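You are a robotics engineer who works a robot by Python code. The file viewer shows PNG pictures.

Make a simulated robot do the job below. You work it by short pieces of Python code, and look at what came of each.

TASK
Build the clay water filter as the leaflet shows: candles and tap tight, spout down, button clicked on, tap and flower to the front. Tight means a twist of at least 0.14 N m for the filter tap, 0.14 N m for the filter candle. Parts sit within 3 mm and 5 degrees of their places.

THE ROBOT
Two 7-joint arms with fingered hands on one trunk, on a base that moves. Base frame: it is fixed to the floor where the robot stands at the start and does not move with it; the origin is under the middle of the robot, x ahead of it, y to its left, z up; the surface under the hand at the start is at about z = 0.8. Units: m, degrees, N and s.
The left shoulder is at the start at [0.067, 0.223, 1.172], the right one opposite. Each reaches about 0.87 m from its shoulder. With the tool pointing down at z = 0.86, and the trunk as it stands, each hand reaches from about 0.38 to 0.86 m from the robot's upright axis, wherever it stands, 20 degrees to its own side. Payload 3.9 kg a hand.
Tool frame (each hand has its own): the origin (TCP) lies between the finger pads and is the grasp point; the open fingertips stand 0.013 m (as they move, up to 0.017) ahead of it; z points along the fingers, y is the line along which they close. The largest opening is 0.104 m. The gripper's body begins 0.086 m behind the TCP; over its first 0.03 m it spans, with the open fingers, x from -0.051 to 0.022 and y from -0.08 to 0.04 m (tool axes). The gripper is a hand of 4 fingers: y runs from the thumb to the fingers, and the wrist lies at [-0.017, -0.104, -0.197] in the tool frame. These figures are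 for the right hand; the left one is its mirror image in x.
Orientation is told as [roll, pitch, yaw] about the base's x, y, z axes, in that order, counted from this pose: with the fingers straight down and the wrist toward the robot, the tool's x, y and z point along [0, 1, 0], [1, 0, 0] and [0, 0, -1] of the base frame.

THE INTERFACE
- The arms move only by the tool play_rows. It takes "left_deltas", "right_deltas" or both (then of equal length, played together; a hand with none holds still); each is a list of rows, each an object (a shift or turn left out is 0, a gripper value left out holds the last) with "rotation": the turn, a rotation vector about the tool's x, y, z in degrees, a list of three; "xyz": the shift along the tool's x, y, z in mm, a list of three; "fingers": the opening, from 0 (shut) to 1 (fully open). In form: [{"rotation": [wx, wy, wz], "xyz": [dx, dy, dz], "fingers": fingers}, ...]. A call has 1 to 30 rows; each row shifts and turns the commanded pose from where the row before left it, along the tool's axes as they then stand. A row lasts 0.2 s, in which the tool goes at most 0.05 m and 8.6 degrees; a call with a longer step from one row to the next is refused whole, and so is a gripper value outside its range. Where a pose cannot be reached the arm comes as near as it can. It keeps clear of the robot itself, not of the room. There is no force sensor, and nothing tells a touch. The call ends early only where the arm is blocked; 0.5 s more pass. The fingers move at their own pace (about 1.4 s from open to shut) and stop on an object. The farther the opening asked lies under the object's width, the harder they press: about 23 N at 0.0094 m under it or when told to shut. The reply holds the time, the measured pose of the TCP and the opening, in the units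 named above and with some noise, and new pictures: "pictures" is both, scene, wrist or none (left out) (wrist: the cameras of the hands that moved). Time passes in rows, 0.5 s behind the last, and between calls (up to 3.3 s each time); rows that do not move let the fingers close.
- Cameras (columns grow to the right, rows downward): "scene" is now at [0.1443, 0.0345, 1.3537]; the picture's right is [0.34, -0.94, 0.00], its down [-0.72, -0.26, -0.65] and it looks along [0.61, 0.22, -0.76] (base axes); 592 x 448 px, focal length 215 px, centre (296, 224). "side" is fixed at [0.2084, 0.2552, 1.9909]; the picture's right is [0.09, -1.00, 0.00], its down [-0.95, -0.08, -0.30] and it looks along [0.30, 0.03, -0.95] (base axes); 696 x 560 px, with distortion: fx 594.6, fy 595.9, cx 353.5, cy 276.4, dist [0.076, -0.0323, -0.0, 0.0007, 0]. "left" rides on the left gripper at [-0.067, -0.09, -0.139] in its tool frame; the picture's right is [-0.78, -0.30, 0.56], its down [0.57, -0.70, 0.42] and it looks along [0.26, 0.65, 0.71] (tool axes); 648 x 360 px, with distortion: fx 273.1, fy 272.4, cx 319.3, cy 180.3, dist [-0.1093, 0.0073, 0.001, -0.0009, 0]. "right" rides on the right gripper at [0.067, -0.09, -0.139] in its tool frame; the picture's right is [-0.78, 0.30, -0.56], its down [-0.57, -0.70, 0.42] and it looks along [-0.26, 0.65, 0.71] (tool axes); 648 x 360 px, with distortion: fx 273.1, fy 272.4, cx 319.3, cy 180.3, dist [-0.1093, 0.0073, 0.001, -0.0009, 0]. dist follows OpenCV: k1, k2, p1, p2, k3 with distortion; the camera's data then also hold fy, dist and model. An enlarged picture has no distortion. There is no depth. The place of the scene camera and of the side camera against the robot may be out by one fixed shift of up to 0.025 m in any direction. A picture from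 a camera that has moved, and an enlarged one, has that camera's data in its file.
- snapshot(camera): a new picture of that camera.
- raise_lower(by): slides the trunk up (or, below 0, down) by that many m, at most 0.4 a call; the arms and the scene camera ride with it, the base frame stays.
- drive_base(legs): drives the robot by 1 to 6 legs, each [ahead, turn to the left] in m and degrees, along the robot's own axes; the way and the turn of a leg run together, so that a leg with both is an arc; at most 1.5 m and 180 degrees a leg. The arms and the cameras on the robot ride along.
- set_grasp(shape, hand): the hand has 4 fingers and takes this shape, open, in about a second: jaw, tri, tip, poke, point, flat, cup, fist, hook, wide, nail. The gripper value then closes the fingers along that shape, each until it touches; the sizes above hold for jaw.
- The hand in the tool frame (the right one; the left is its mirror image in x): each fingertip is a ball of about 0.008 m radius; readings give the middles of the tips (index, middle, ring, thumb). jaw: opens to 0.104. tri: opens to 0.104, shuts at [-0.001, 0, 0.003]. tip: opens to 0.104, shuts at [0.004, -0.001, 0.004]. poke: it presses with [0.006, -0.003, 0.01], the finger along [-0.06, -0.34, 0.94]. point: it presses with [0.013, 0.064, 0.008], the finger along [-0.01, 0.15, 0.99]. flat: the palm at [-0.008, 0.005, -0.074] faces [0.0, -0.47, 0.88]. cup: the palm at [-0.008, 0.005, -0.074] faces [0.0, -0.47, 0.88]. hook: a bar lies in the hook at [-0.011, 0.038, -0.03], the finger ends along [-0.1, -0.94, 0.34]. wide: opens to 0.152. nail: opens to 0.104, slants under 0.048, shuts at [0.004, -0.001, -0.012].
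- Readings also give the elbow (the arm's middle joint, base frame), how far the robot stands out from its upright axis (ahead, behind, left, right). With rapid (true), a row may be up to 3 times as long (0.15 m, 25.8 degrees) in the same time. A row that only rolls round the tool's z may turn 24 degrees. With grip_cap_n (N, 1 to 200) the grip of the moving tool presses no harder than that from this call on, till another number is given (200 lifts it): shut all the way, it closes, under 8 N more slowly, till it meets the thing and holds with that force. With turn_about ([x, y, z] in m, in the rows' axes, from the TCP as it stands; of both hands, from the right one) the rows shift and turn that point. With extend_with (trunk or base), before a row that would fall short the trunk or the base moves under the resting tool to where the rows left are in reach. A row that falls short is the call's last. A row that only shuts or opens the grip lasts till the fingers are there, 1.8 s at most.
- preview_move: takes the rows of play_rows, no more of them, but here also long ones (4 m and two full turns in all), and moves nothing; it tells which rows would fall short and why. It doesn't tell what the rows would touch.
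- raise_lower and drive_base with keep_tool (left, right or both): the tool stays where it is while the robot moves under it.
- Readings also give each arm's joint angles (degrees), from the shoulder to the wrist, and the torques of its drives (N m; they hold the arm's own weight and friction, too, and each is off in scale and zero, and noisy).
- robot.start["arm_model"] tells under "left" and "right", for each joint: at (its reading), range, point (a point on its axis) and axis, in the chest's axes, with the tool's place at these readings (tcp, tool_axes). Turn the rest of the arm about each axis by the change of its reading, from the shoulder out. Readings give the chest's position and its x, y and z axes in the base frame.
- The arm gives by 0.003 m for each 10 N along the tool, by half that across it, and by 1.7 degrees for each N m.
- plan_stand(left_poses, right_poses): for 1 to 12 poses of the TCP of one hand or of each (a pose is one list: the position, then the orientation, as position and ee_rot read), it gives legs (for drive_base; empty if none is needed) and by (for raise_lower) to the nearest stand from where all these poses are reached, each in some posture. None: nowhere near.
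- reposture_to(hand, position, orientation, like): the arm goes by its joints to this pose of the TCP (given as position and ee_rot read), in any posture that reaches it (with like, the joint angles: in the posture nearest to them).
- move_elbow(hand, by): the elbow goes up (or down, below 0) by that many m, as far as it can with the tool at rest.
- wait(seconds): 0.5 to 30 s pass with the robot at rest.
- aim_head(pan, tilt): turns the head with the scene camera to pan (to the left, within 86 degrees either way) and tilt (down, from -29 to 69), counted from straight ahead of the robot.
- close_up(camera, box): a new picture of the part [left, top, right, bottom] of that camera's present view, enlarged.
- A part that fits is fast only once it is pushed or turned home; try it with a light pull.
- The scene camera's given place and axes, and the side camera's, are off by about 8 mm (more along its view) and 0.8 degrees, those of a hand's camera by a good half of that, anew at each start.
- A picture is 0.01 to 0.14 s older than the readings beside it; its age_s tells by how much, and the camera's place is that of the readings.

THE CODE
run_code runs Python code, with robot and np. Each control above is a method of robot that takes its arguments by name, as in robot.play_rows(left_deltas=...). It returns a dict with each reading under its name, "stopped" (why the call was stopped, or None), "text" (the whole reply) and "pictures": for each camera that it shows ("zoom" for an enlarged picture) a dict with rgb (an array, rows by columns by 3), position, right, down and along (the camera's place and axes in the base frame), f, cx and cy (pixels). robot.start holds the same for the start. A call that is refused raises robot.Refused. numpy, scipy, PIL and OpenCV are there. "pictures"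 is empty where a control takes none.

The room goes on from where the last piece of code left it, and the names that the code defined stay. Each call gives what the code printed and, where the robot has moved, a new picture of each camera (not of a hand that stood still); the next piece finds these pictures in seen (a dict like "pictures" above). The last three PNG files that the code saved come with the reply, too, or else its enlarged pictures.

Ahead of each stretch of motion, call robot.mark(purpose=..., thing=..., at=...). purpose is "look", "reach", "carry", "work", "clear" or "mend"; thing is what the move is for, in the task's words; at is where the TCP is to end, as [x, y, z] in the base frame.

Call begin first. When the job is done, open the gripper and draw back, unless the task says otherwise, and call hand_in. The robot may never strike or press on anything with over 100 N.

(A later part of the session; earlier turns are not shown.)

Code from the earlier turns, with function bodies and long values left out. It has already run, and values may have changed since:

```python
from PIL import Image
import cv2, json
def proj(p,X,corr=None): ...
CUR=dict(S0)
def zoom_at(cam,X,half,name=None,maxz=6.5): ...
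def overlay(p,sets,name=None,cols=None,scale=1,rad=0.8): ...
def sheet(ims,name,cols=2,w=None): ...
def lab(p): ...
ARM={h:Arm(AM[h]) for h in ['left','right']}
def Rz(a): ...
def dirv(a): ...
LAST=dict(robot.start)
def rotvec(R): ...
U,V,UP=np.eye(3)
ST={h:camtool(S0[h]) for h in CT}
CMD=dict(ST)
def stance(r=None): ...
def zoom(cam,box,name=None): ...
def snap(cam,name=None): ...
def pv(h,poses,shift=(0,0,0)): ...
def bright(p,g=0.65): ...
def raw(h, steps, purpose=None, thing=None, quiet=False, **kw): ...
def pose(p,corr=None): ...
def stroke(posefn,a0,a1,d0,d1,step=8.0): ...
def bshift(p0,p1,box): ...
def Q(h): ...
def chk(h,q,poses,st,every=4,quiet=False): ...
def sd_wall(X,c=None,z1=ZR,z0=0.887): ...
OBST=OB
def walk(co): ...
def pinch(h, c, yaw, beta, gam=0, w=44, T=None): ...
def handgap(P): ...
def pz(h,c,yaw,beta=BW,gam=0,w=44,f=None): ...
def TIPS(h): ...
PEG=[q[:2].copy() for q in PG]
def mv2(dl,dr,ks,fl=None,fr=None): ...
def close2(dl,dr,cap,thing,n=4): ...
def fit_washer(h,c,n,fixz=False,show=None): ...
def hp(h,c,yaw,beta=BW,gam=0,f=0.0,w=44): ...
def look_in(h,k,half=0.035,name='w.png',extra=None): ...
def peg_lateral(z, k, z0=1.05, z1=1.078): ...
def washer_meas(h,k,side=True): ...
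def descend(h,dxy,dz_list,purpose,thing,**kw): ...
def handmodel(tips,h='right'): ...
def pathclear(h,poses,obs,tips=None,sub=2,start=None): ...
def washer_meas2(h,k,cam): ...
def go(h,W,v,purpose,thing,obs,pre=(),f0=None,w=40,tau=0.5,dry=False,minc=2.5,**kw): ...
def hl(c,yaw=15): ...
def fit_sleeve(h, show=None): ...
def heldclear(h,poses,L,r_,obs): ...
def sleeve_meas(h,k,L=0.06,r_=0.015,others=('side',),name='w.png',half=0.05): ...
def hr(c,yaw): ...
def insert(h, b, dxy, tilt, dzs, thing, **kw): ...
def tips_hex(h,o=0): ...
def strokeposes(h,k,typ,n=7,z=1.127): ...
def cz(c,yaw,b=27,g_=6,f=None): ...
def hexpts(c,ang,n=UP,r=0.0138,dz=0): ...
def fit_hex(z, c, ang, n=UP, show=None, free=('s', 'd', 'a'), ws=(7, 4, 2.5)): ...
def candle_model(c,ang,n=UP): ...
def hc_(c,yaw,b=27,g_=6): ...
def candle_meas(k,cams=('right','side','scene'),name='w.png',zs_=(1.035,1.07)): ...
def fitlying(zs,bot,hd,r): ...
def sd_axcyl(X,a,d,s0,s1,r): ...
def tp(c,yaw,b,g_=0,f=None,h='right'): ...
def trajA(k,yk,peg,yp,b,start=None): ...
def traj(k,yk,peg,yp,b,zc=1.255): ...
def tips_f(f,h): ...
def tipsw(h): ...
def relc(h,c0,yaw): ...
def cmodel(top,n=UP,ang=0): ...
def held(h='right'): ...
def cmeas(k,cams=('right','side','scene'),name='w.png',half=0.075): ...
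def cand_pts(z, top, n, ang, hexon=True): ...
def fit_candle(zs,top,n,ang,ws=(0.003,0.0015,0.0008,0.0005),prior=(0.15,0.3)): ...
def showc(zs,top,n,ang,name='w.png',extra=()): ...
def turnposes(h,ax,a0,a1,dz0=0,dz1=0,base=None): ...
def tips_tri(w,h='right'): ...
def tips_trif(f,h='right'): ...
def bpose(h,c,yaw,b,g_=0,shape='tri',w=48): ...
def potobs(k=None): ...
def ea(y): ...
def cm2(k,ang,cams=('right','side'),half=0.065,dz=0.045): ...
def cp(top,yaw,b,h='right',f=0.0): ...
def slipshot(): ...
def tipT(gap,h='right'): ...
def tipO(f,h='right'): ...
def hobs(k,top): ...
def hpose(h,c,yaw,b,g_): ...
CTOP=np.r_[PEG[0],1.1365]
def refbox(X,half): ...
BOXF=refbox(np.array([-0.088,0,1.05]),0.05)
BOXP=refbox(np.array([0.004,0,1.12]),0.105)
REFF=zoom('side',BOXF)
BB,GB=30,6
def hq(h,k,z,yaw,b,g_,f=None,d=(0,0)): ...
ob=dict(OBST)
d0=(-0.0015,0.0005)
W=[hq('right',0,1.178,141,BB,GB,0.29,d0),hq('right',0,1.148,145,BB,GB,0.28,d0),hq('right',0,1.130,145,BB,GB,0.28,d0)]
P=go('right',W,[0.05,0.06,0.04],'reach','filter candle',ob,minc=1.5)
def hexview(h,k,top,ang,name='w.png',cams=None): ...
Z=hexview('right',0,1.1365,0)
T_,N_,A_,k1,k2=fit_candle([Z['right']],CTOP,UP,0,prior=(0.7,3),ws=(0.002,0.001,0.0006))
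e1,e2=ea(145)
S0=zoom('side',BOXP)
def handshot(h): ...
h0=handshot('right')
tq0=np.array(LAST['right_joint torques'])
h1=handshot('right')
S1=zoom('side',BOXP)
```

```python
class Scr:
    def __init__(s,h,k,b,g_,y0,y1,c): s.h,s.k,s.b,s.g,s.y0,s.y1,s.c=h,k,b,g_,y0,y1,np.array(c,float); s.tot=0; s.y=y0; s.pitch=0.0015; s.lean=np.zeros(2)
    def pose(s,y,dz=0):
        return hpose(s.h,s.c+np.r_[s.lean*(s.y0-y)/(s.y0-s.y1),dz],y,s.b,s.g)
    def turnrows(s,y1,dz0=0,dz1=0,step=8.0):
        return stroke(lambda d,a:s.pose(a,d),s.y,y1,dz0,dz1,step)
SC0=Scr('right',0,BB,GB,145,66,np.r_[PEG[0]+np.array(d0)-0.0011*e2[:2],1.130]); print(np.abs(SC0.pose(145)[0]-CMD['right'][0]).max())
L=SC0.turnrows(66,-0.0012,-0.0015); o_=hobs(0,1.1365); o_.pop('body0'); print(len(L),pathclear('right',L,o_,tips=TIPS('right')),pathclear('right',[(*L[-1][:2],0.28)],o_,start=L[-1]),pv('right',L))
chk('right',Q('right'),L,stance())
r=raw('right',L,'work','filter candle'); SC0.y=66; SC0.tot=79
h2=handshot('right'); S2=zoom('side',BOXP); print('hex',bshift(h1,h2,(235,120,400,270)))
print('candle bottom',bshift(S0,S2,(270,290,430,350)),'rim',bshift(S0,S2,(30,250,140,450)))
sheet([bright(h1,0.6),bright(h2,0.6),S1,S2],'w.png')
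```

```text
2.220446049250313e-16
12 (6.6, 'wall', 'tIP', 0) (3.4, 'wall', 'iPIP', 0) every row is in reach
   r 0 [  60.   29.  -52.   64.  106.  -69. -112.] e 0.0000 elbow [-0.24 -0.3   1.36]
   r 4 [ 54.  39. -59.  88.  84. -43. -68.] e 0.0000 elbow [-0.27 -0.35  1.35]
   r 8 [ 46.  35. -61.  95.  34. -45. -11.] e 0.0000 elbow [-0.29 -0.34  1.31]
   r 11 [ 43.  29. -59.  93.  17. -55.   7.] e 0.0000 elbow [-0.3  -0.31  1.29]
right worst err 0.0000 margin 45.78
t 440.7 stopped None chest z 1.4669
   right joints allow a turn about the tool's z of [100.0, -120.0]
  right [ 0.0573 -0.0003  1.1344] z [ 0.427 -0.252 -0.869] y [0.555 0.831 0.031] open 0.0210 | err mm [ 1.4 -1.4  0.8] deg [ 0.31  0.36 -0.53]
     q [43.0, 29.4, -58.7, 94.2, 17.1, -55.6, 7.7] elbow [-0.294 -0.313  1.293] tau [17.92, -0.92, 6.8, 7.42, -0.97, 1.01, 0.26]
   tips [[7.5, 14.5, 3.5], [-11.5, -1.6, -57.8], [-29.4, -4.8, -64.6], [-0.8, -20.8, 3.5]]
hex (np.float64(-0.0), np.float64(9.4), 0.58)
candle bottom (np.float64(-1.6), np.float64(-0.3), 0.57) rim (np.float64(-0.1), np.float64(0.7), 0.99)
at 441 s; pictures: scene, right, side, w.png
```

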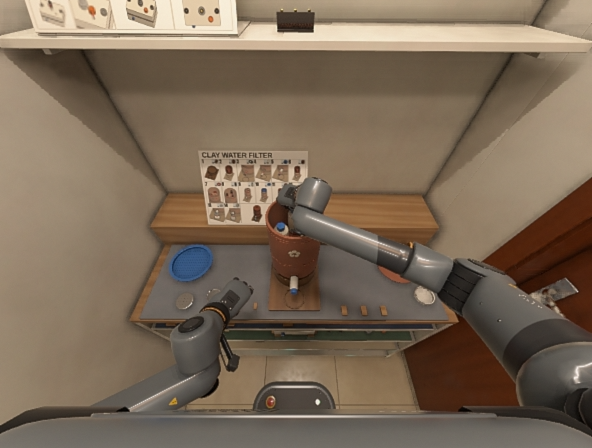

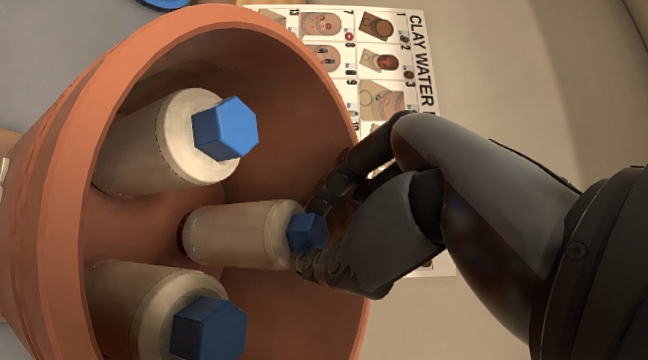

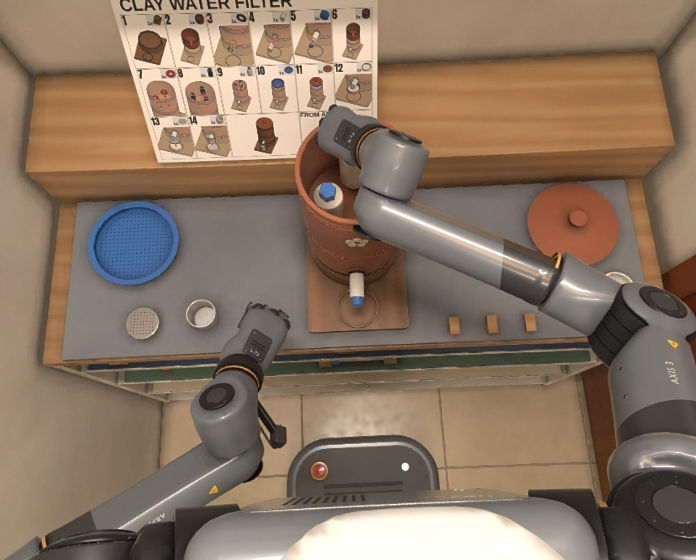

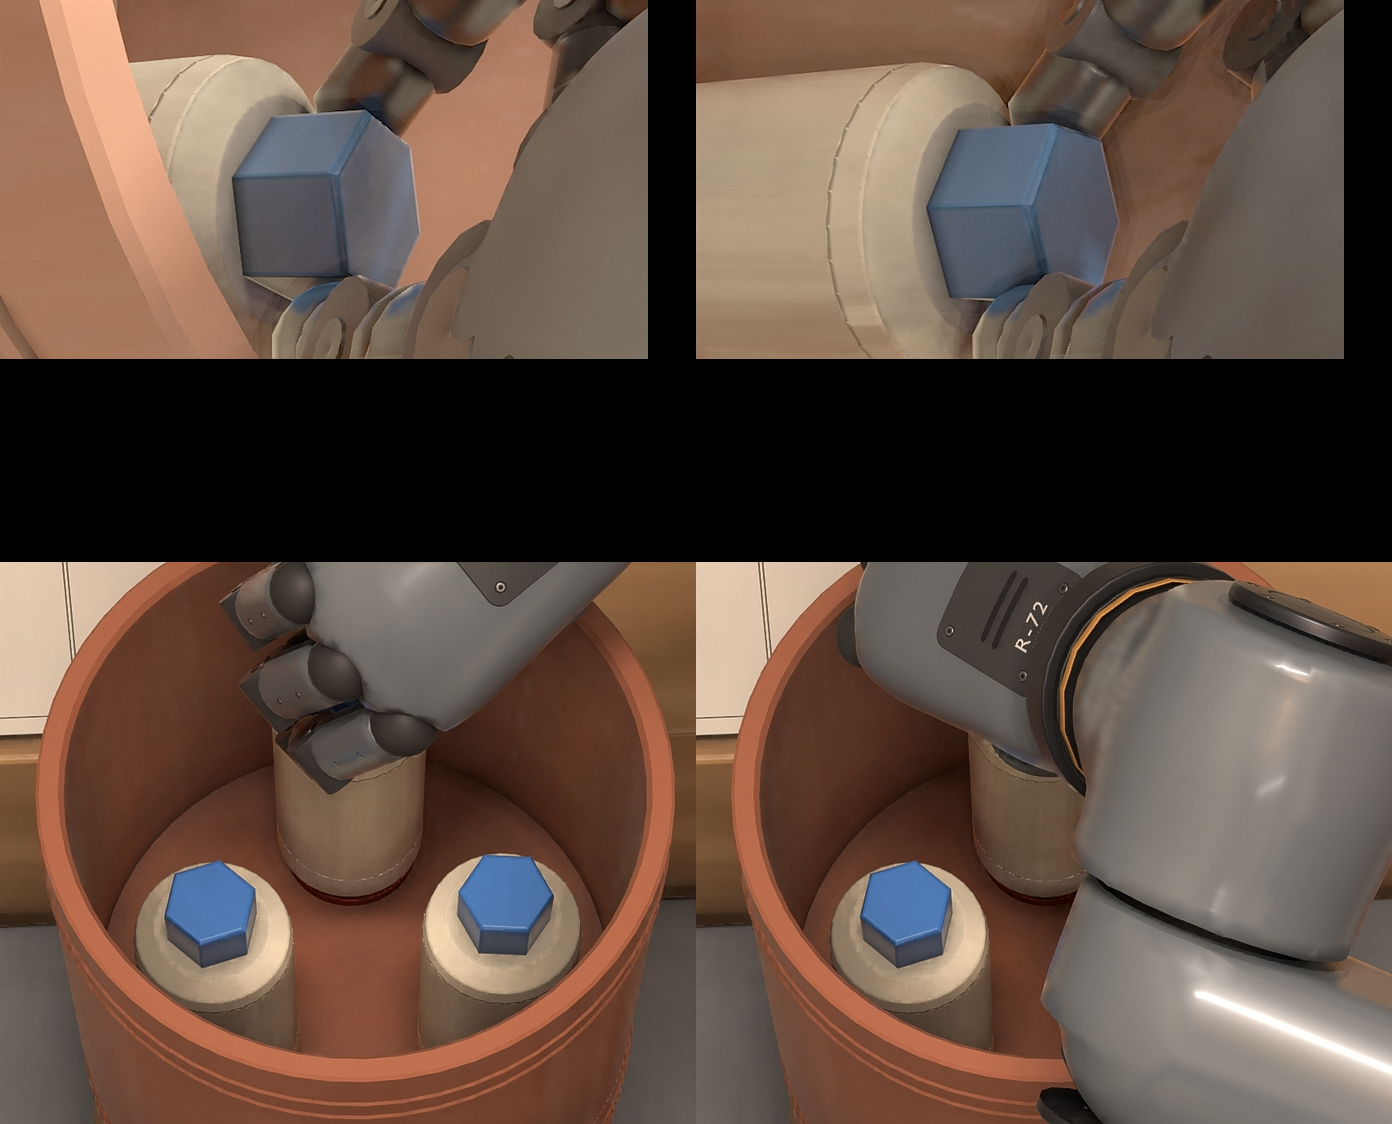

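```python
def hexmodel(z,c,ang):
    R,t=pose(z); V=[c+0.0136*np.r_[dirv(ang+60*i)[:2],0] for i in range(6)]; X=[]; N=[]
    vis=[(((V[i]+V[(i+1)%6])/2-c)@(t-(V[i]+V[(i+1)%6])/2))>0 for i in range(6)]
    for i in range(6):
        a,b=V[i],V[(i+1)%6]
        X.append((a-[0,0,0.0004],b-[0,0,0.0004]))
        if vis[i]: X.append((a-[0,0,0.0158],b-[0,0,0.0158]))
        if vis[i] or vis[i-1]: X.append((a-[0,0,0.001],a-[0,0,0.015]))
    return X
def hexfit(z,c,angs=None,rng=0.003):
    from scipy.optimize import minimize
    R,t=pose(z); L=lab(z); blue=((L[...,2]-np.median(L[...,2]))<-8).astype(np.float32); k=z['f']/((c-t)@R[:,2])/1000
    msk=cv2.dilate(blue,np.ones((int(k*1.2)|1,)*2,np.uint8)); out=[]
    def grads(sig):
        Ls=cv2.GaussianBlur(L.astype(np.float32),(0,0),sig); return np.gradient(Ls,axis=1)*msk[...,None]*sig,np.gradient(Ls,axis=0)*msk[...,None]*sig
    def sc(x,G):
        cc=c+(R[:,0]*x[0]+R[:,1]*x[1])*0.001; E=hexmodel(z,cc,x[2]); A=proj(z,np.array([e[0] for e in E])); B=proj(z,np.array([e[1] for e in E])); s=np.linspace(0.12,0.88,8)
        P=(A[:,None]+(B-A)[:,None]*s[None,:,None]).reshape(-1,2).astype(np.float32); d=B-A; ln=np.linalg.norm(d,axis=1); n=np.repeat(np.c_[d[:,1],-d[:,0]]/ln[:,None],8,0); w=np.repeat(ln,8)
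        gx=cv2.remap(G[0],P[None,:,0],P[None,:,1],cv2.INTER_LINEAR)[0]; gy=cv2.remap(G[1],P[None,:,0],P[None,:,1],cv2.INTER_LINEAR)[0]
        m=np.linalg.norm(gx*n[:,:1]+gy*n[:,1:],axis=1); return (np.tanh(m/2.5)*w).sum()/(k*1300)
    G=grads(k*0.4); g_=np.arange(-rng,rng*1.01,0.001)*1000
    cand=sorted(((sc((a,b,an),G),a,b,an) for a in g_ for b in g_ for an in (angs if angs is not None else range(0,60,6))),reverse=True)[:3]
    G2=grads(k*0.2); best=None
    for cd in cand:
        x=np.array(cd[1:],float)
        for G_ in (G,G2):
            o=minimize(lambda x:-sc(x,G_),x,method='Nelder-Mead',options=dict(initial_simplex=x+np.vstack([np.zeros(3),np.diag([0.4,0.4,3])]),xatol=0.03,fatol=1e-4)); x=o.x
        if best is None or o.fun<best.fun: best=o
    x=best.x; cc=c+(R[:,0]*x[0]+R[:,1]*x[1])*0.001
    return cc,x[2]%60,-best.fun,x[:2]
def hexdraw(z,c,ang): return overlay(bright(z,0.6),[np.vstack([np.linspace(a,b,9) for a,b in hexmodel(z,c,ang)])])
ims=[]
for z in (h0,h1,h2):
    cc,an,s_,x=hexfit(z,CTOP); print(((cc-CTOP)*1000).round(1),round(an,1),round(s_,2),x.round(1)); ims.append(hexdraw(z,cc,an))
sheet(ims,'w.png')
```

```text
[-0.5  0.9  1.8] 58.8 0.72 [ 2.  -0.7]
[-1.3  1.   2.2] 2.4 0.73 [ 2.3 -1.5]
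[0.4 0.4 0.9] 56.6 0.69 [ 0.9 -0.4]
at 441 s; pictures: w.png
```

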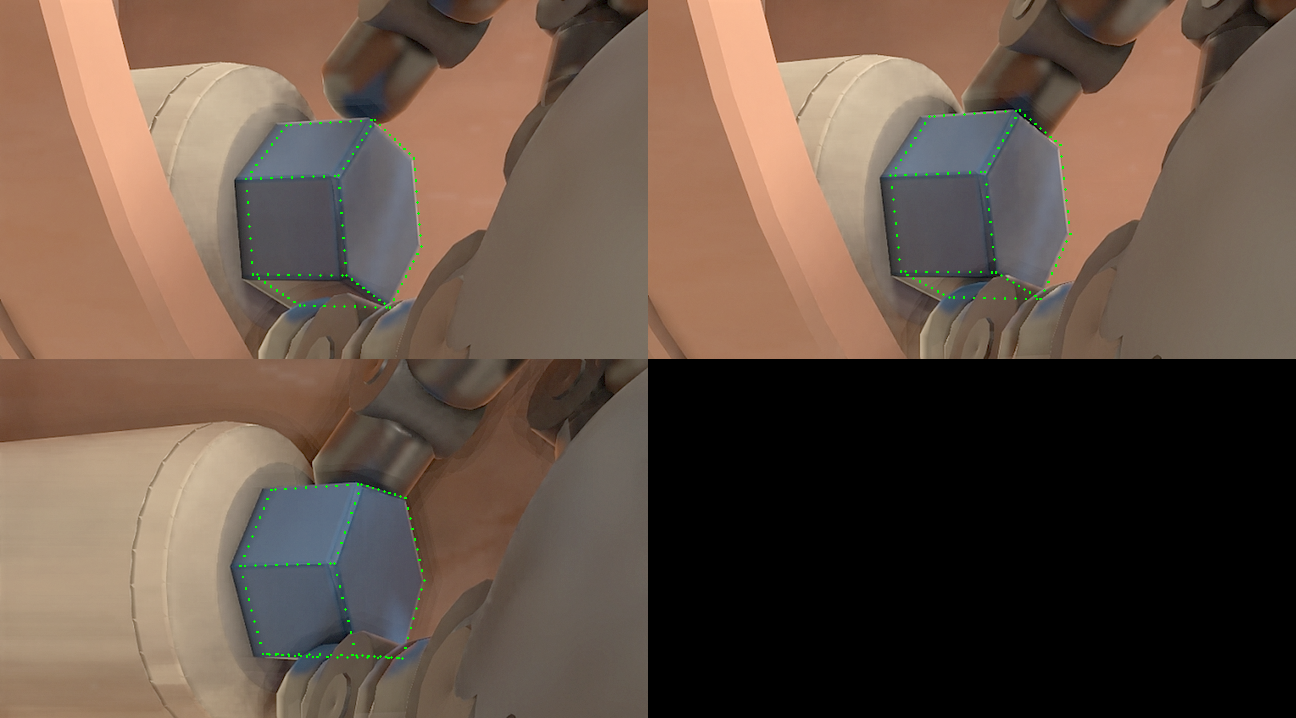

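```python
def hexmodel(z,c,ang):
    R,t=pose(z); V=[c+0.0137*np.r_[dirv(ang+60*i)[:2],0] for i in range(6)]; X=[]
    vis=[(((V[i]+V[(i+1)%6])/2-c)@(t-(V[i]+V[(i+1)%6])/2))>0 for i in range(6)]
    for i in range(6):
        a,b=V[i],V[(i+1)%6]
        X.append((a-[0,0,0.0003],b-[0,0,0.0003]))
        if vis[i]: X.append((a-[0,0,0.0175],b-[0,0,0.0175]))
        if vis[i] or vis[i-1]: X.append((a-[0,0,0.001],a-[0,0,0.017]))
    return X
def look(s,tag,top=None,ims=None):
    z=handshot(s.h); c=np.r_[PEG[s.k],s.top]; cc,an,sc_,x=hexfit(z,c); T=TIPS(s.h); R=ST[s.h][1]
    ct=R.T@(cc-ST[s.h][0])*1000; d=None if not hasattr(s,'ang') else (an-s.ang+30)%60-30
    print('%-8s yaw %3d hex %.1f  d(mod60) %s  rel %.1f score %.2f  pic %s  gap %.1f tips y %.1f %.1f  tau567 %s  err %s'%(tag,s.y,an,None if d is None else round(d,1),(an+30-s.y+30)%60-30,sc_,x.round(1),np.linalg.norm(T[0]-T[3]),T[0,1],T[3,1],LAST[s.h+'_joint torques'][4:],((ST[s.h][0]-CMD[s.h][0])*1000).round(1)))
    s.ang=an
    if ims is not None: ims.append(hexdraw(z,cc,an))
    return an,d
def backrows(s,f=0.29): return [(None,None,f)]+s.turnrows(s.y0,step=8.4)
SC0.c[2]-=0.0015; SC0.top=1.1362; SC0.ang=56.6; ims=[]
print(np.abs(SC0.pose(66)[0]-CMD['right'][0]).max()); look(SC0,'end 1',ims=ims); tqa=LAST['right_joint torques']
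L=backrows(SC0); print(len(L),np.round([np.linalg.norm(rotvec(a[1].T@b[1])) for a,b in zip(L[1:],L[2:])],1))
r=raw('right',L,'work','filter candle',quiet=True); SC0.y=SC0.y0
look(SC0,'back',ims=ims); S3=zoom('side',BOXP); print('candle bottom',bshift(S0,S3,(270,290,430,350)),'rim',bshift(S0,S3,(30,250,140,450)))
sheet(ims+[S0,S3],'w.png')
```

```text
0.0
end 1    yaw  66 hex 56.3  d(mod60) -0.3  rel 20.3 score 0.76  pic [ 1.2 -0.4]  gap 36.3 tips y 14.5 -20.8  tau567 [-0.97, 1.01, 0.26]  err [ 1.4 -1.4  0.8]
13 [5.8 7.7 7.7 7.7 7.7 7.7 7.7 7.7 7.7 5.8 2.7]
back     yaw 145 hex 56.3  d(mod60) -0.0  rel 1.3 score 0.81  pic [ 1.6 -2. ]  gap 46.0 tips y 21.2 -24.1  tau567 [-0.05, -0.02, 0.17]  err [0.6 0.7 2. ]
candle bottom (np.float64(-0.3), np.float64(0.4), 0.98) rim (np.float64(-0.3), np.float64(0.4), 0.99)
at 444 s; pictures: scene, right, side, w.png
```

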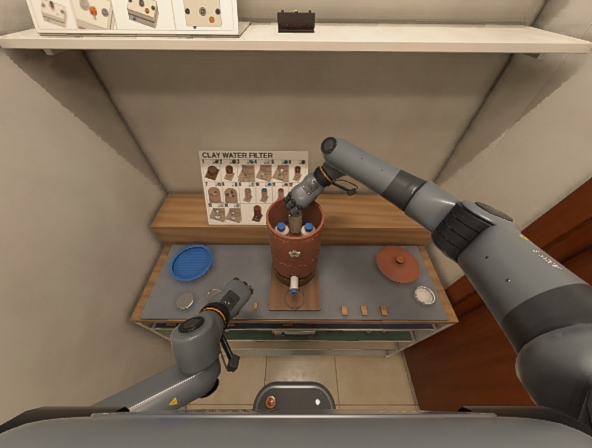

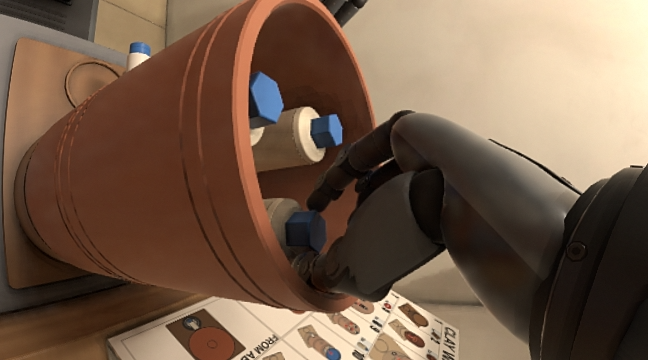

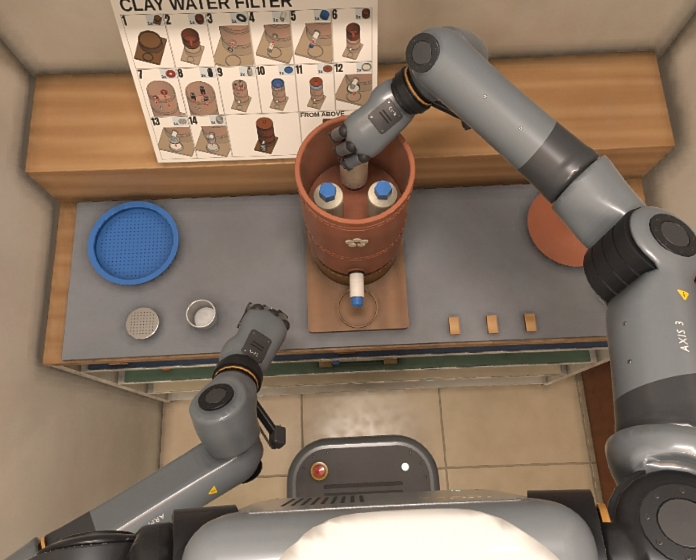

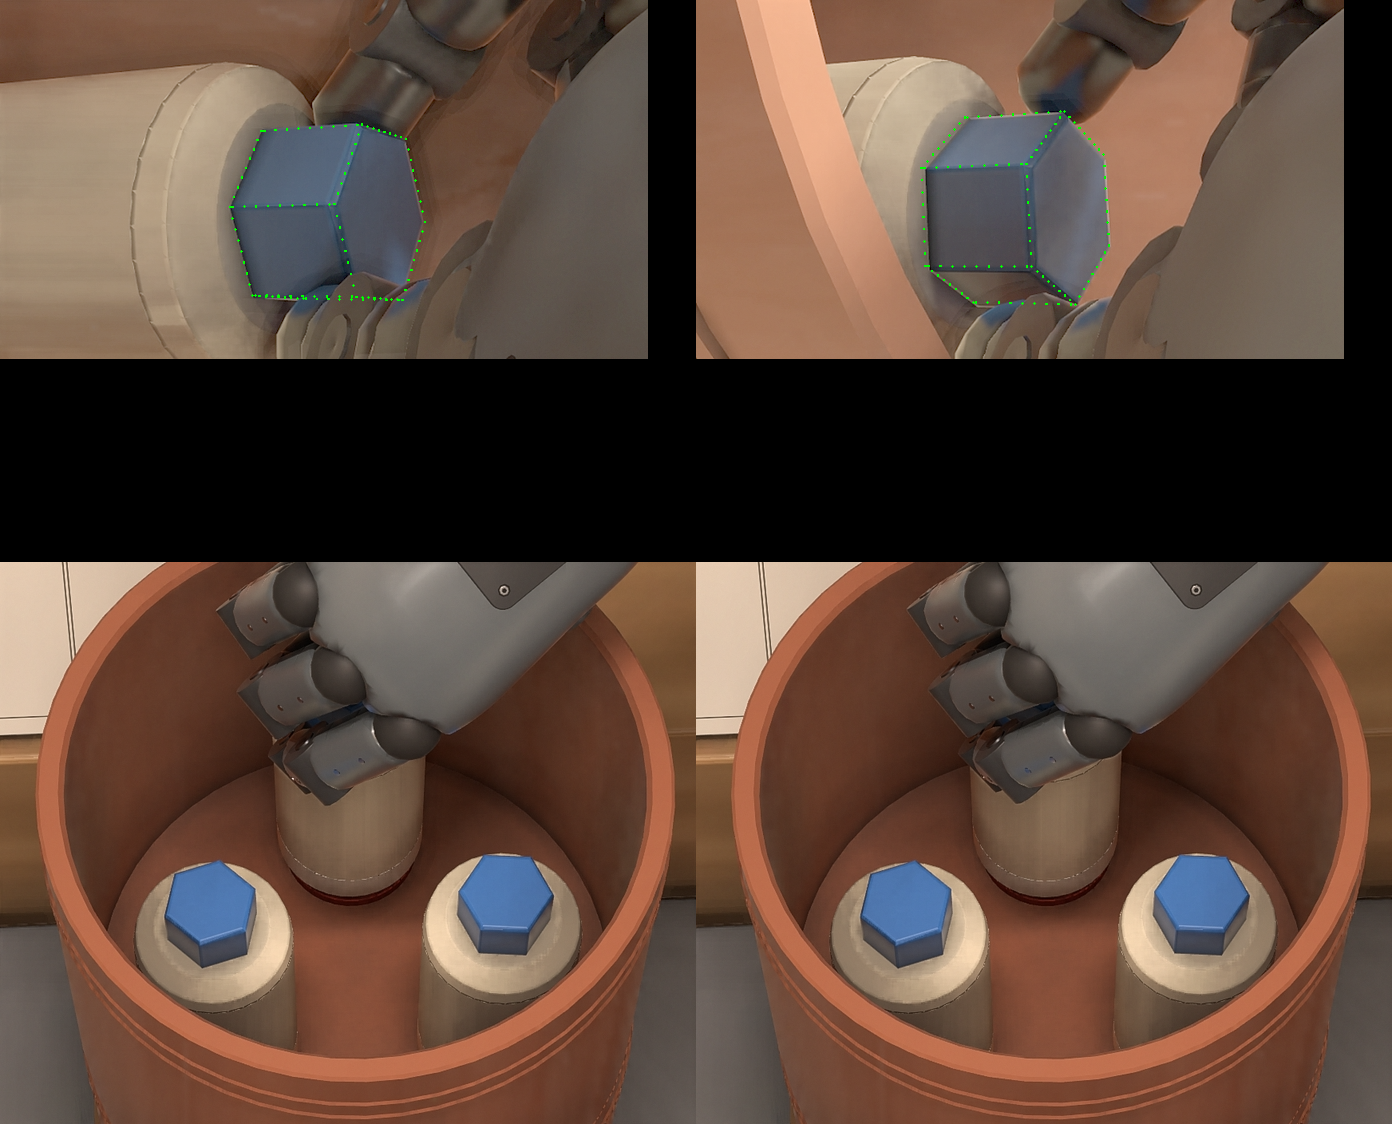

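```python
def enh(p,box,sc=3,sig=6):
    l,t,r_,b=box; g=cv2.cvtColor(p['rgb'],cv2.COLOR_RGB2GRAY).astype(np.float32); d=cv2.GaussianBlur(g,(0,0),1.0)-cv2.GaussianBlur(g,(0,0),sig)
    return Image.fromarray(np.clip(128+d[t:b,l:r_]*22,0,255).astype(np.uint8)).resize(((r_-l)*sc,(b-t)*sc),Image.BICUBIC).convert('RGB')
h3=handshot('right')
sheet([enh(S0,(265,230,435,350)),enh(S3,(265,230,435,350)),enh(h0,(130,50,320,290),2),enh(h3,(130,50,320,290),2)],'w.png')
```

```text
at 444 s; pictures: w.png
```

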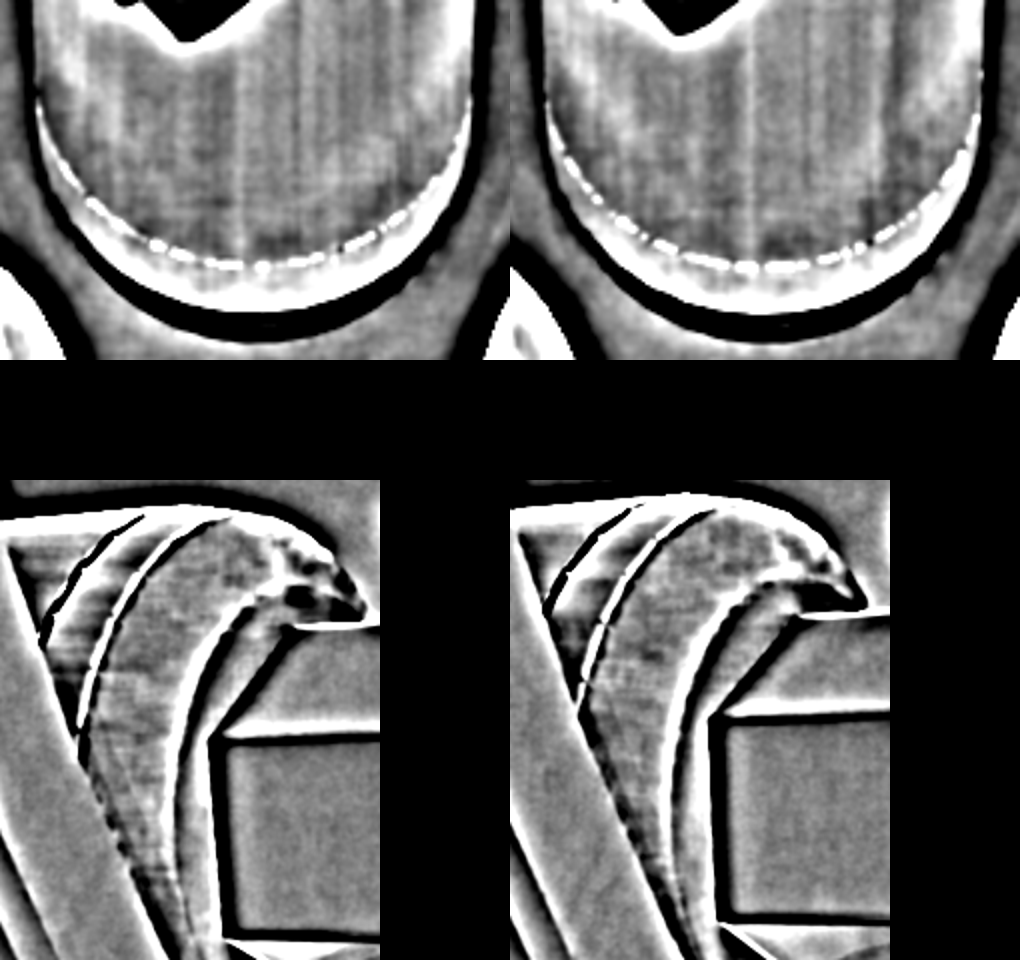

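```python
ims=[]
L=[(None,None,0.0),(None,None,None)]+SC0.turnrows(120,0,-0.0002)
r=raw('right',L,'work','filter candle',quiet=True,grip_cap_n=18); SC0.y=120; print(r['t']); look(SC0,'mid 2',ims=ims)
L=SC0.turnrows(66,-0.0002,-0.0005)
r=raw('right',L,'work','filter candle',quiet=True); SC0.y=66; print(r['t']); look(SC0,'end 2',ims=ims)
S4=zoom('side',BOXP); print('rim',bshift(S0,S4,(30,250,140,450)))
sheet(ims,'w.png')
```

```text
447.1
mid 2    yaw 120 hex 31.6  d(mod60) -24.7  rel 1.6 score 0.76  pic [ 1.7 -1.2]  gap 36.7 tips y 15.3 -19.6  tau567 [-0.1, -0.13, 0.14]  err [2.9 0.6 1. ]
449.2
end 2    yaw  66 hex 36.3  d(mod60) 4.7  rel 0.3 score 0.72  pic [ 0.9 -0.7]  gap 35.3 tips y 15.3 -18.6  tau567 [-0.51, 0.74, 0.3]  err [ 4.7 -2.6  0.4]
rim (np.float64(-1.1), np.float64(2.0), 0.99)
at 449 s; pictures: scene, right, side, w.png
```

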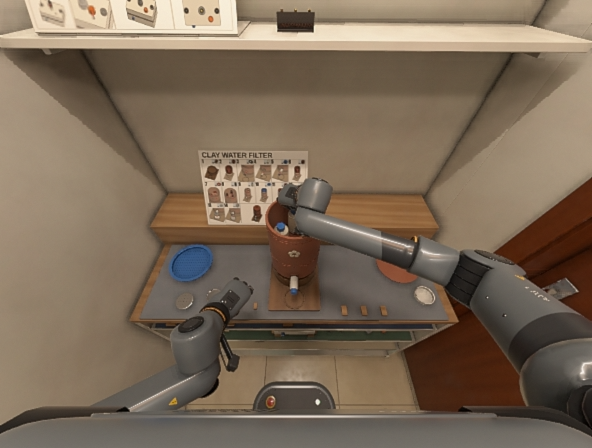

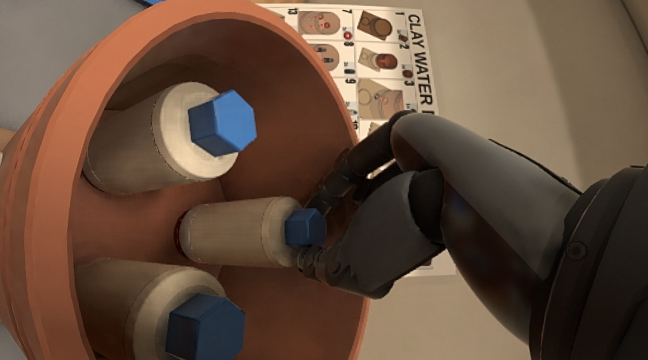

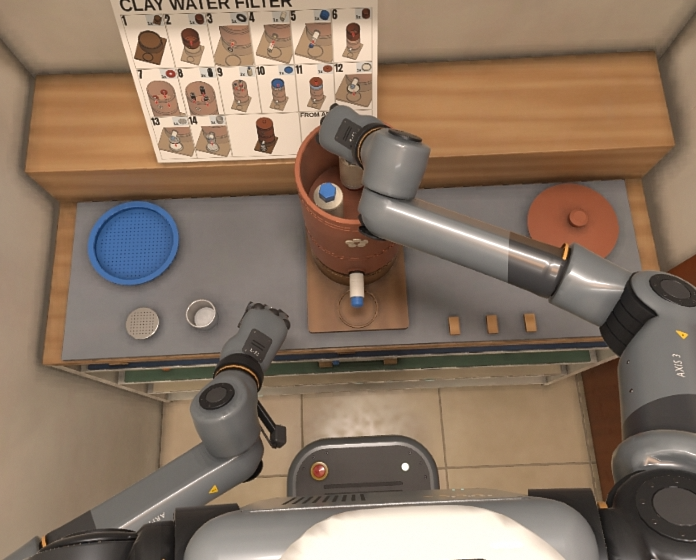

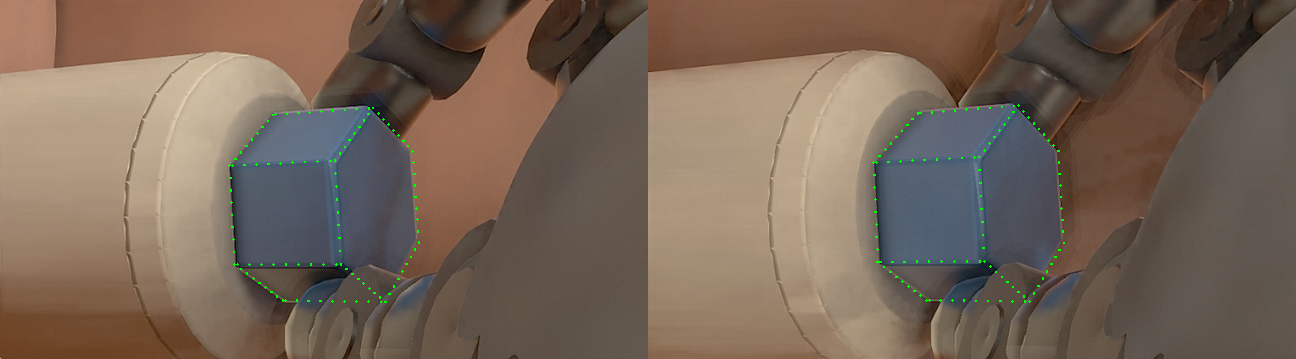

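```python
eL=ST['right'][0]-CMD['right'][0]; tL=np.array(LAST['right_joint torques']); hL=handshot('right'); SL=zoom('side',BOXP); ims=[]
r=raw('right',[(None,None,0.29)],'work','filter candle',quiet=True); look(SC0,'open 2',ims=ims)
eU=ST['right'][0]-CMD['right'][0]; print('deflection',((eL-eU)*1000).round(1),'dtau',(tL-LAST['right_joint torques']).round(2))
hU=handshot('right'); SU=zoom('side',BOXP); print('hex px',bshift(hL,hU,(235,120,400,260)),'rim',bshift(S0,SU,(30,250,140,450)),'hand px',bshift(SL,SU,(200,30,360,150)))
def wrench(h,dt):
    a=ARM[h]; pp,RR,J,P_=a.jac(Q(h)); w=np.linalg.lstsq(J.T*np.array([1,1,1,1,4,4,4])[:,None],-np.array(dt)*np.array([1,1,1,1,4,4,4]),rcond=None)[0]; Rb=Rz(stance()[2]); return (Rb@w[:3]).round(1),(Rb@w[3:]).round(2)
print('load on the hand',wrench('right',tL-LAST['right_joint torques']))
sheet([bright(hL,0.6),ims[0],SL,SU],'w.png')
```

```text
open 2   yaw  66 hex 36.8  d(mod60) 0.5  rel 0.8 score 0.74  pic [ 0.6 -0.8]  gap 48.3 tips y 20.7 -26.4  tau567 [-1.27, 0.4, 0.02]  err [0.9 0.9 1.2]
deflection [ 3.8 -3.5 -0.9] dtau [-1.71 -2.71 -2.04  2.08  0.76  0.34  0.28]
hex px (np.float64(6.2), np.float64(26.6), 0.69) rim (np.float64(-1.0), np.float64(1.8), 0.99) hand px (np.float64(-14.6), np.float64(8.8), 0.97)
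load on the hand (array([ 6.6, -2.2,  1.2]), array([-0.14,  0.45,  0.15]))
at 450 s; pictures: scene, right, side, w.png
```

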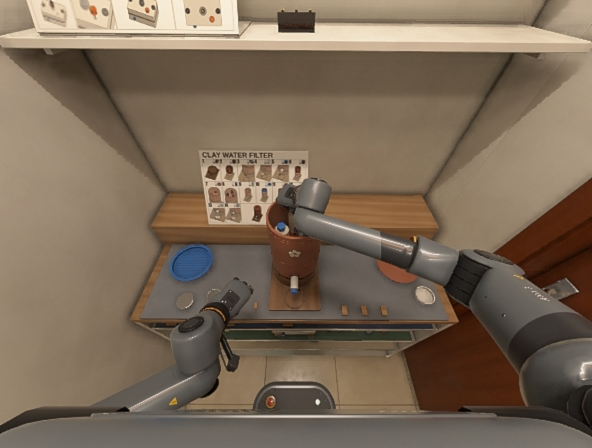

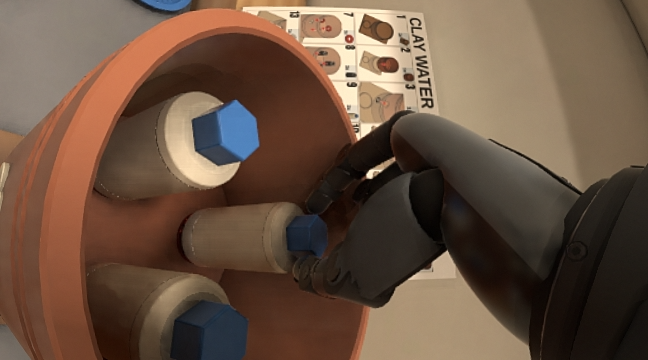

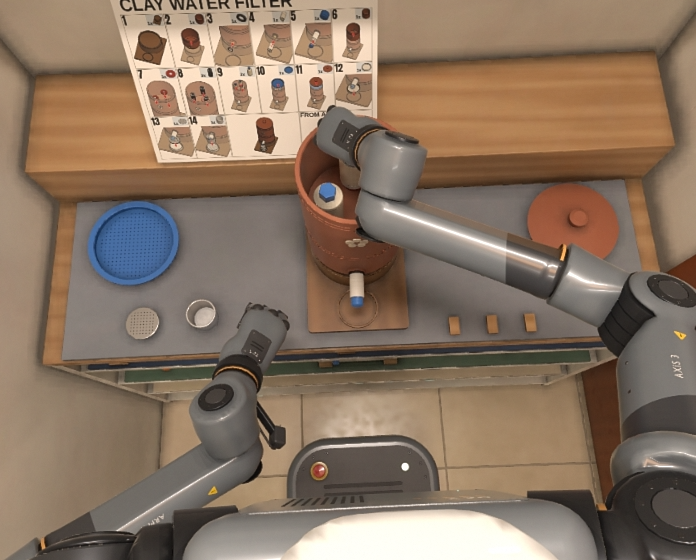

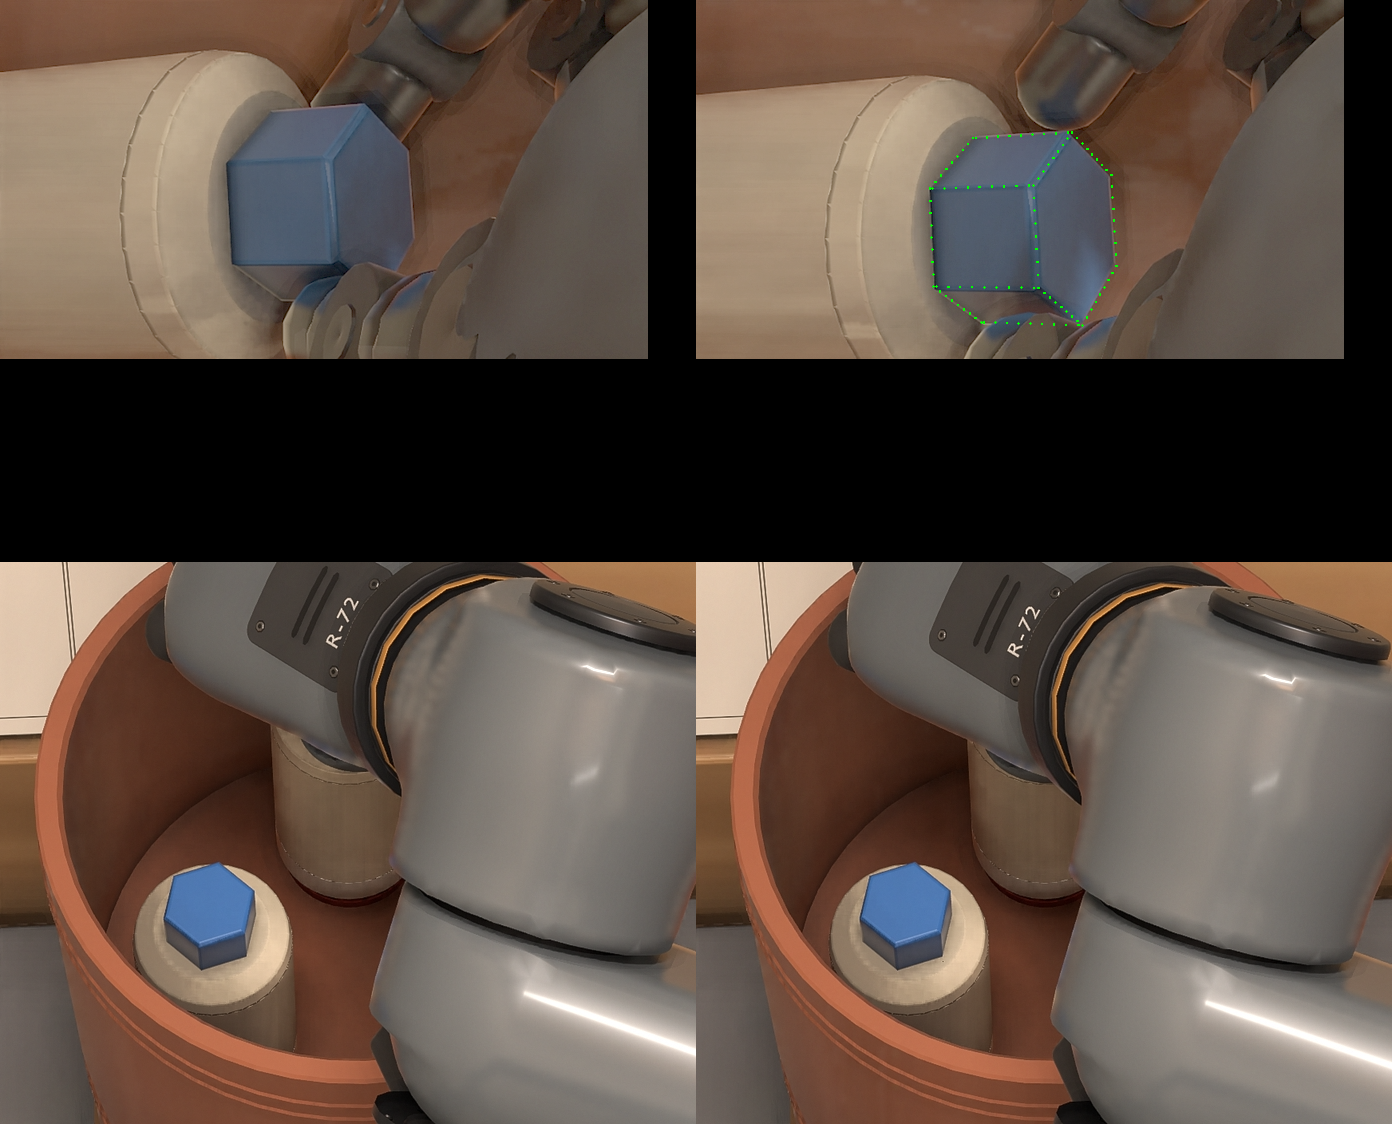

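```python
class Scr2:
    def __init__(s,h,k,y0,y1,p0,R0_,H,top): s.h,s.k,s.y0,s.y1,s.p0,s.R0,s.H,s.top=h,k,y0,y1,np.array(p0,float),R0_,np.r_[H[:2],0],top; s.y=y0; s.tot=0; s.log=[]
    def pose(s,y,dz=0):
        Rr=Rz(y-s.y0); return s.H+Rr@(s.p0-s.H)+[0,0,dz],Rr@s.R0
    def turnrows(s,y1,dz0=0,dz1=0,step=8.2):
        L=stroke(lambda d,a:s.pose(a,d),s.y,y1,dz0,dz1,step); off=CMD[s.h][0]-s.pose(s.y,dz0)[0]
        return [(p+off*max(0,1-(i+1)/3),R,f) for i,(p,R,f) in enumerate(L)]
e1,e2=ea(145); pS,RS=SC0.pose(145,-0.0005)
old=SC0; SC0=Scr2('right',0,145,66,pS+0.0012*e2,RS,old.c[:2]+np.array([-0.0002,-0.004]),1.1359); SC0.y=66; SC0.ang=old.ang; SC0.tot=146
PEG[0]=np.array(PEG[0])+[-0.0006,0.0003]
ims=[]; L=SC0.turnrows(145,step=8.4); o_={'wall':sd_wall}
print(((SC0.pose(66)[0]-CMD['right'][0])*1000).round(1),pathclear('right',[(p,R,0.29) for p,R,f in L],o_))
r=raw('right',L,'work','filter candle',quiet=True); SC0.y=145; look(SC0,'back',ims=ims); e0=ST['right'][0]-CMD['right'][0]
L=[(None,None,0.0),(None,None,None)]+SC0.turnrows(66,0,-0.0004)
r=raw('right',L,'work','filter candle',quiet=True); SC0.y=66; print(r['t']); look(SC0,'end 3',ims=ims)
S4=zoom('side',BOXP); print('rim',bshift(S0,S4,(30,250,140,450)))
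sheet(ims,'w.png')
```

```text
[ 2.7 -2.9  0. ] (3.7, 'wall', 'iPIP', 0)
back     yaw 145 hex 37.3  d(mod60) 0.5  rel -17.7 score 0.79  pic [ 0.8 -1.4]  gap 47.6 tips y 22.3 -24.4  tau567 [0.03, -0.11, 0.17]  err [0.2 1.1 1.5]
457.0
end 3    yaw  66 hex 17.6  d(mod60) -19.7  rel -18.4 score 0.74  pic [ 1.3 -0.7]  gap 35.8 tips y 15.2 -19.4  tau567 [-2.6, 0.45, -0.11]  err [-0.8  1.5  0.8]
rim (np.float64(-1.6), np.float64(-2.4), 0.99)
at 457 s; pictures: scene, right, side, w.png
```

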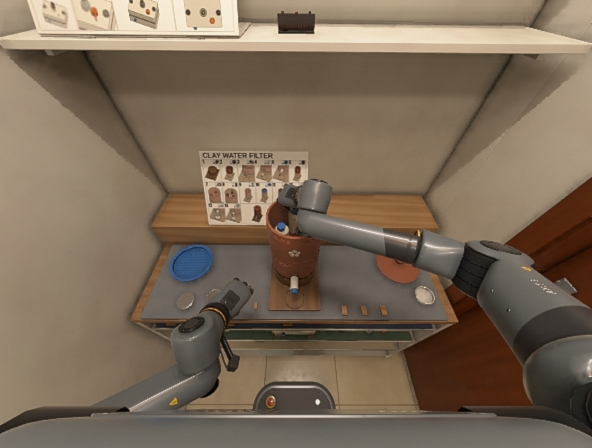

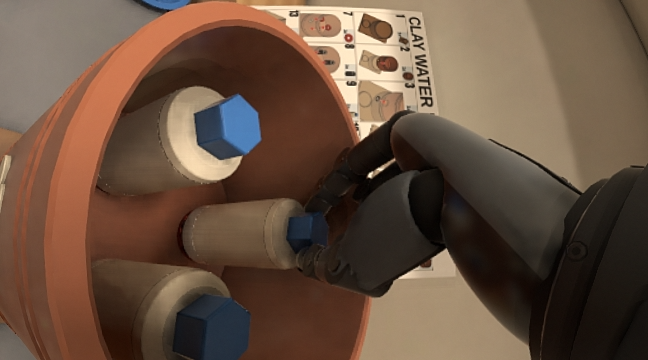

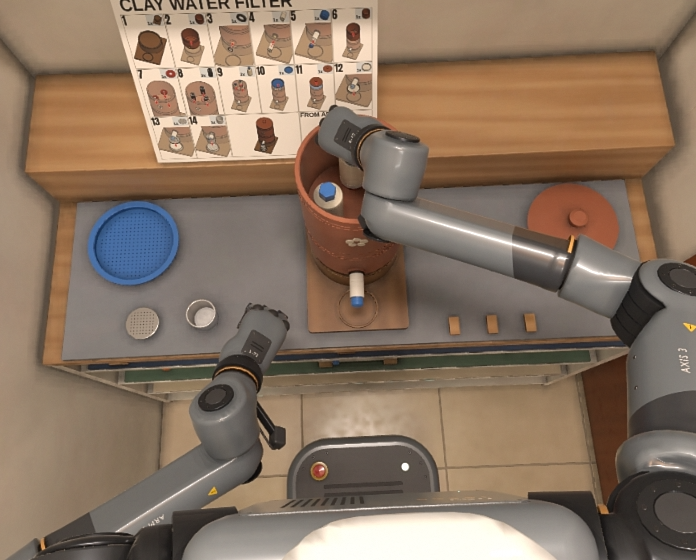

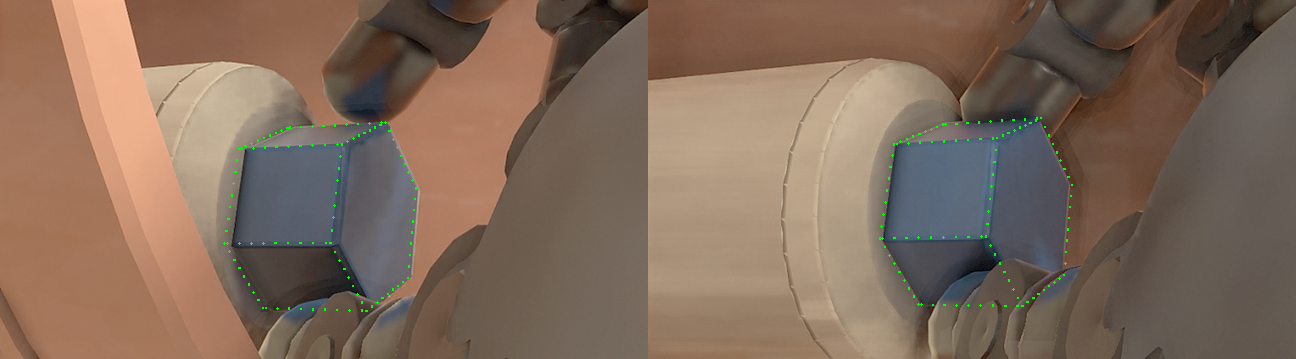

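```python
PEG0_=np.array([0.0544,-0.0009]); POT=np.array([0.00075,0.0005]); PEG[0]=PEG0_+POT
def potshift():
    S=zoom('side',BOXP); a=bshift(S0,S,(30,250,140,450)); F_=zoom('side',BOXF); b=bshift(REFF,F_,(270,210,425,280)); t=bshift(REFF,F_,(285,400,405,500))
    return S,np.array([-a[1],-a[0]])/3.1,(float(b[0]),float(b[1]),b[2]),(float(t[0]),float(t[1]),t[2])
SC0.tot=226; SC0.c0=SC0.p0.copy()
e1,e2=ea(145); SC0.p0=SC0.p0-0.0006*e2+np.r_[POT-[-0.0006,0.0003],-0.0004]; SC0.H=np.r_[PEG0_+[-0.0013,-0.0017]+POT,0]; SC0.top=1.1356
def cycle(s,cap=12,y1=None,ims=None,f=0.29,dz=0.00033,split=False):
    h=s.h; y1=s.y1 if y1 is None else y1
    L=[(None,None,f)]+s.turnrows(s.y0,step=8.4); s.y=s.y0
    if split:
        r=raw(h,L,'work','filter candle',quiet=True); look(s,'back',ims=ims); L=[]; T=s.turnrows(y1,0,-dz)
    else: T=stroke(lambda d,a:s.pose(a,d),s.y0,y1,0,-dz,8.2)
    L+=[(None,None,0.0),(None,None,None)]+T
    r=raw(h,L,'work','filter candle',quiet=True,grip_cap_n=cap); s.y=y1; s.p0=s.p0-[0,0,dz]; s.top-=dz
    if r['stopped']: print('STOPPED',r['text'])
    an,d=look(s,'t%.0f'%r['t'],ims=ims); exp=y1-s.y0; turned=exp+((d-exp+45)%60-45 if False else (d-exp+15)%60-15); s.tot+=-turned
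    S,ps,fl,tp_=potshift(); print('         turned %.1f total %.0f  pot mm %s flower px %s tap px %s'%(-turned,s.tot,ps.round(2),fl,tp_)); s.S=S
    return turned-exp,ps
ims=[]; cycle(SC0,12,ims=ims,split=True); sheet(ims,'w.png')
```

```text
back     yaw 145 hex 17.2  d(mod60) -0.4  rel 22.2 score 0.86  pic [-0.6 -1.1]  gap 46.3 tips y 21.2 -24.1  tau567 [-0.06, 0.0, 0.14]  err [ 1.6 -0.5 -0.2]
t465     yaw  66 hex 7.7  d(mod60) -9.5  rel -28.3 score 0.77  pic [ 2.3 -1.3]  gap 34.5 tips y 16.4 -16.8  tau567 [-1.98, 0.16, 0.0]  err [0.3 0.7 2.2]
         turned 69.5 total 296  pot mm [0.94 0.61] flower px (-0.3, -3.0, 0.96) tap px (-0.4, 0.1, 1.0)
at 465 s; pictures: scene, side, w.png
```

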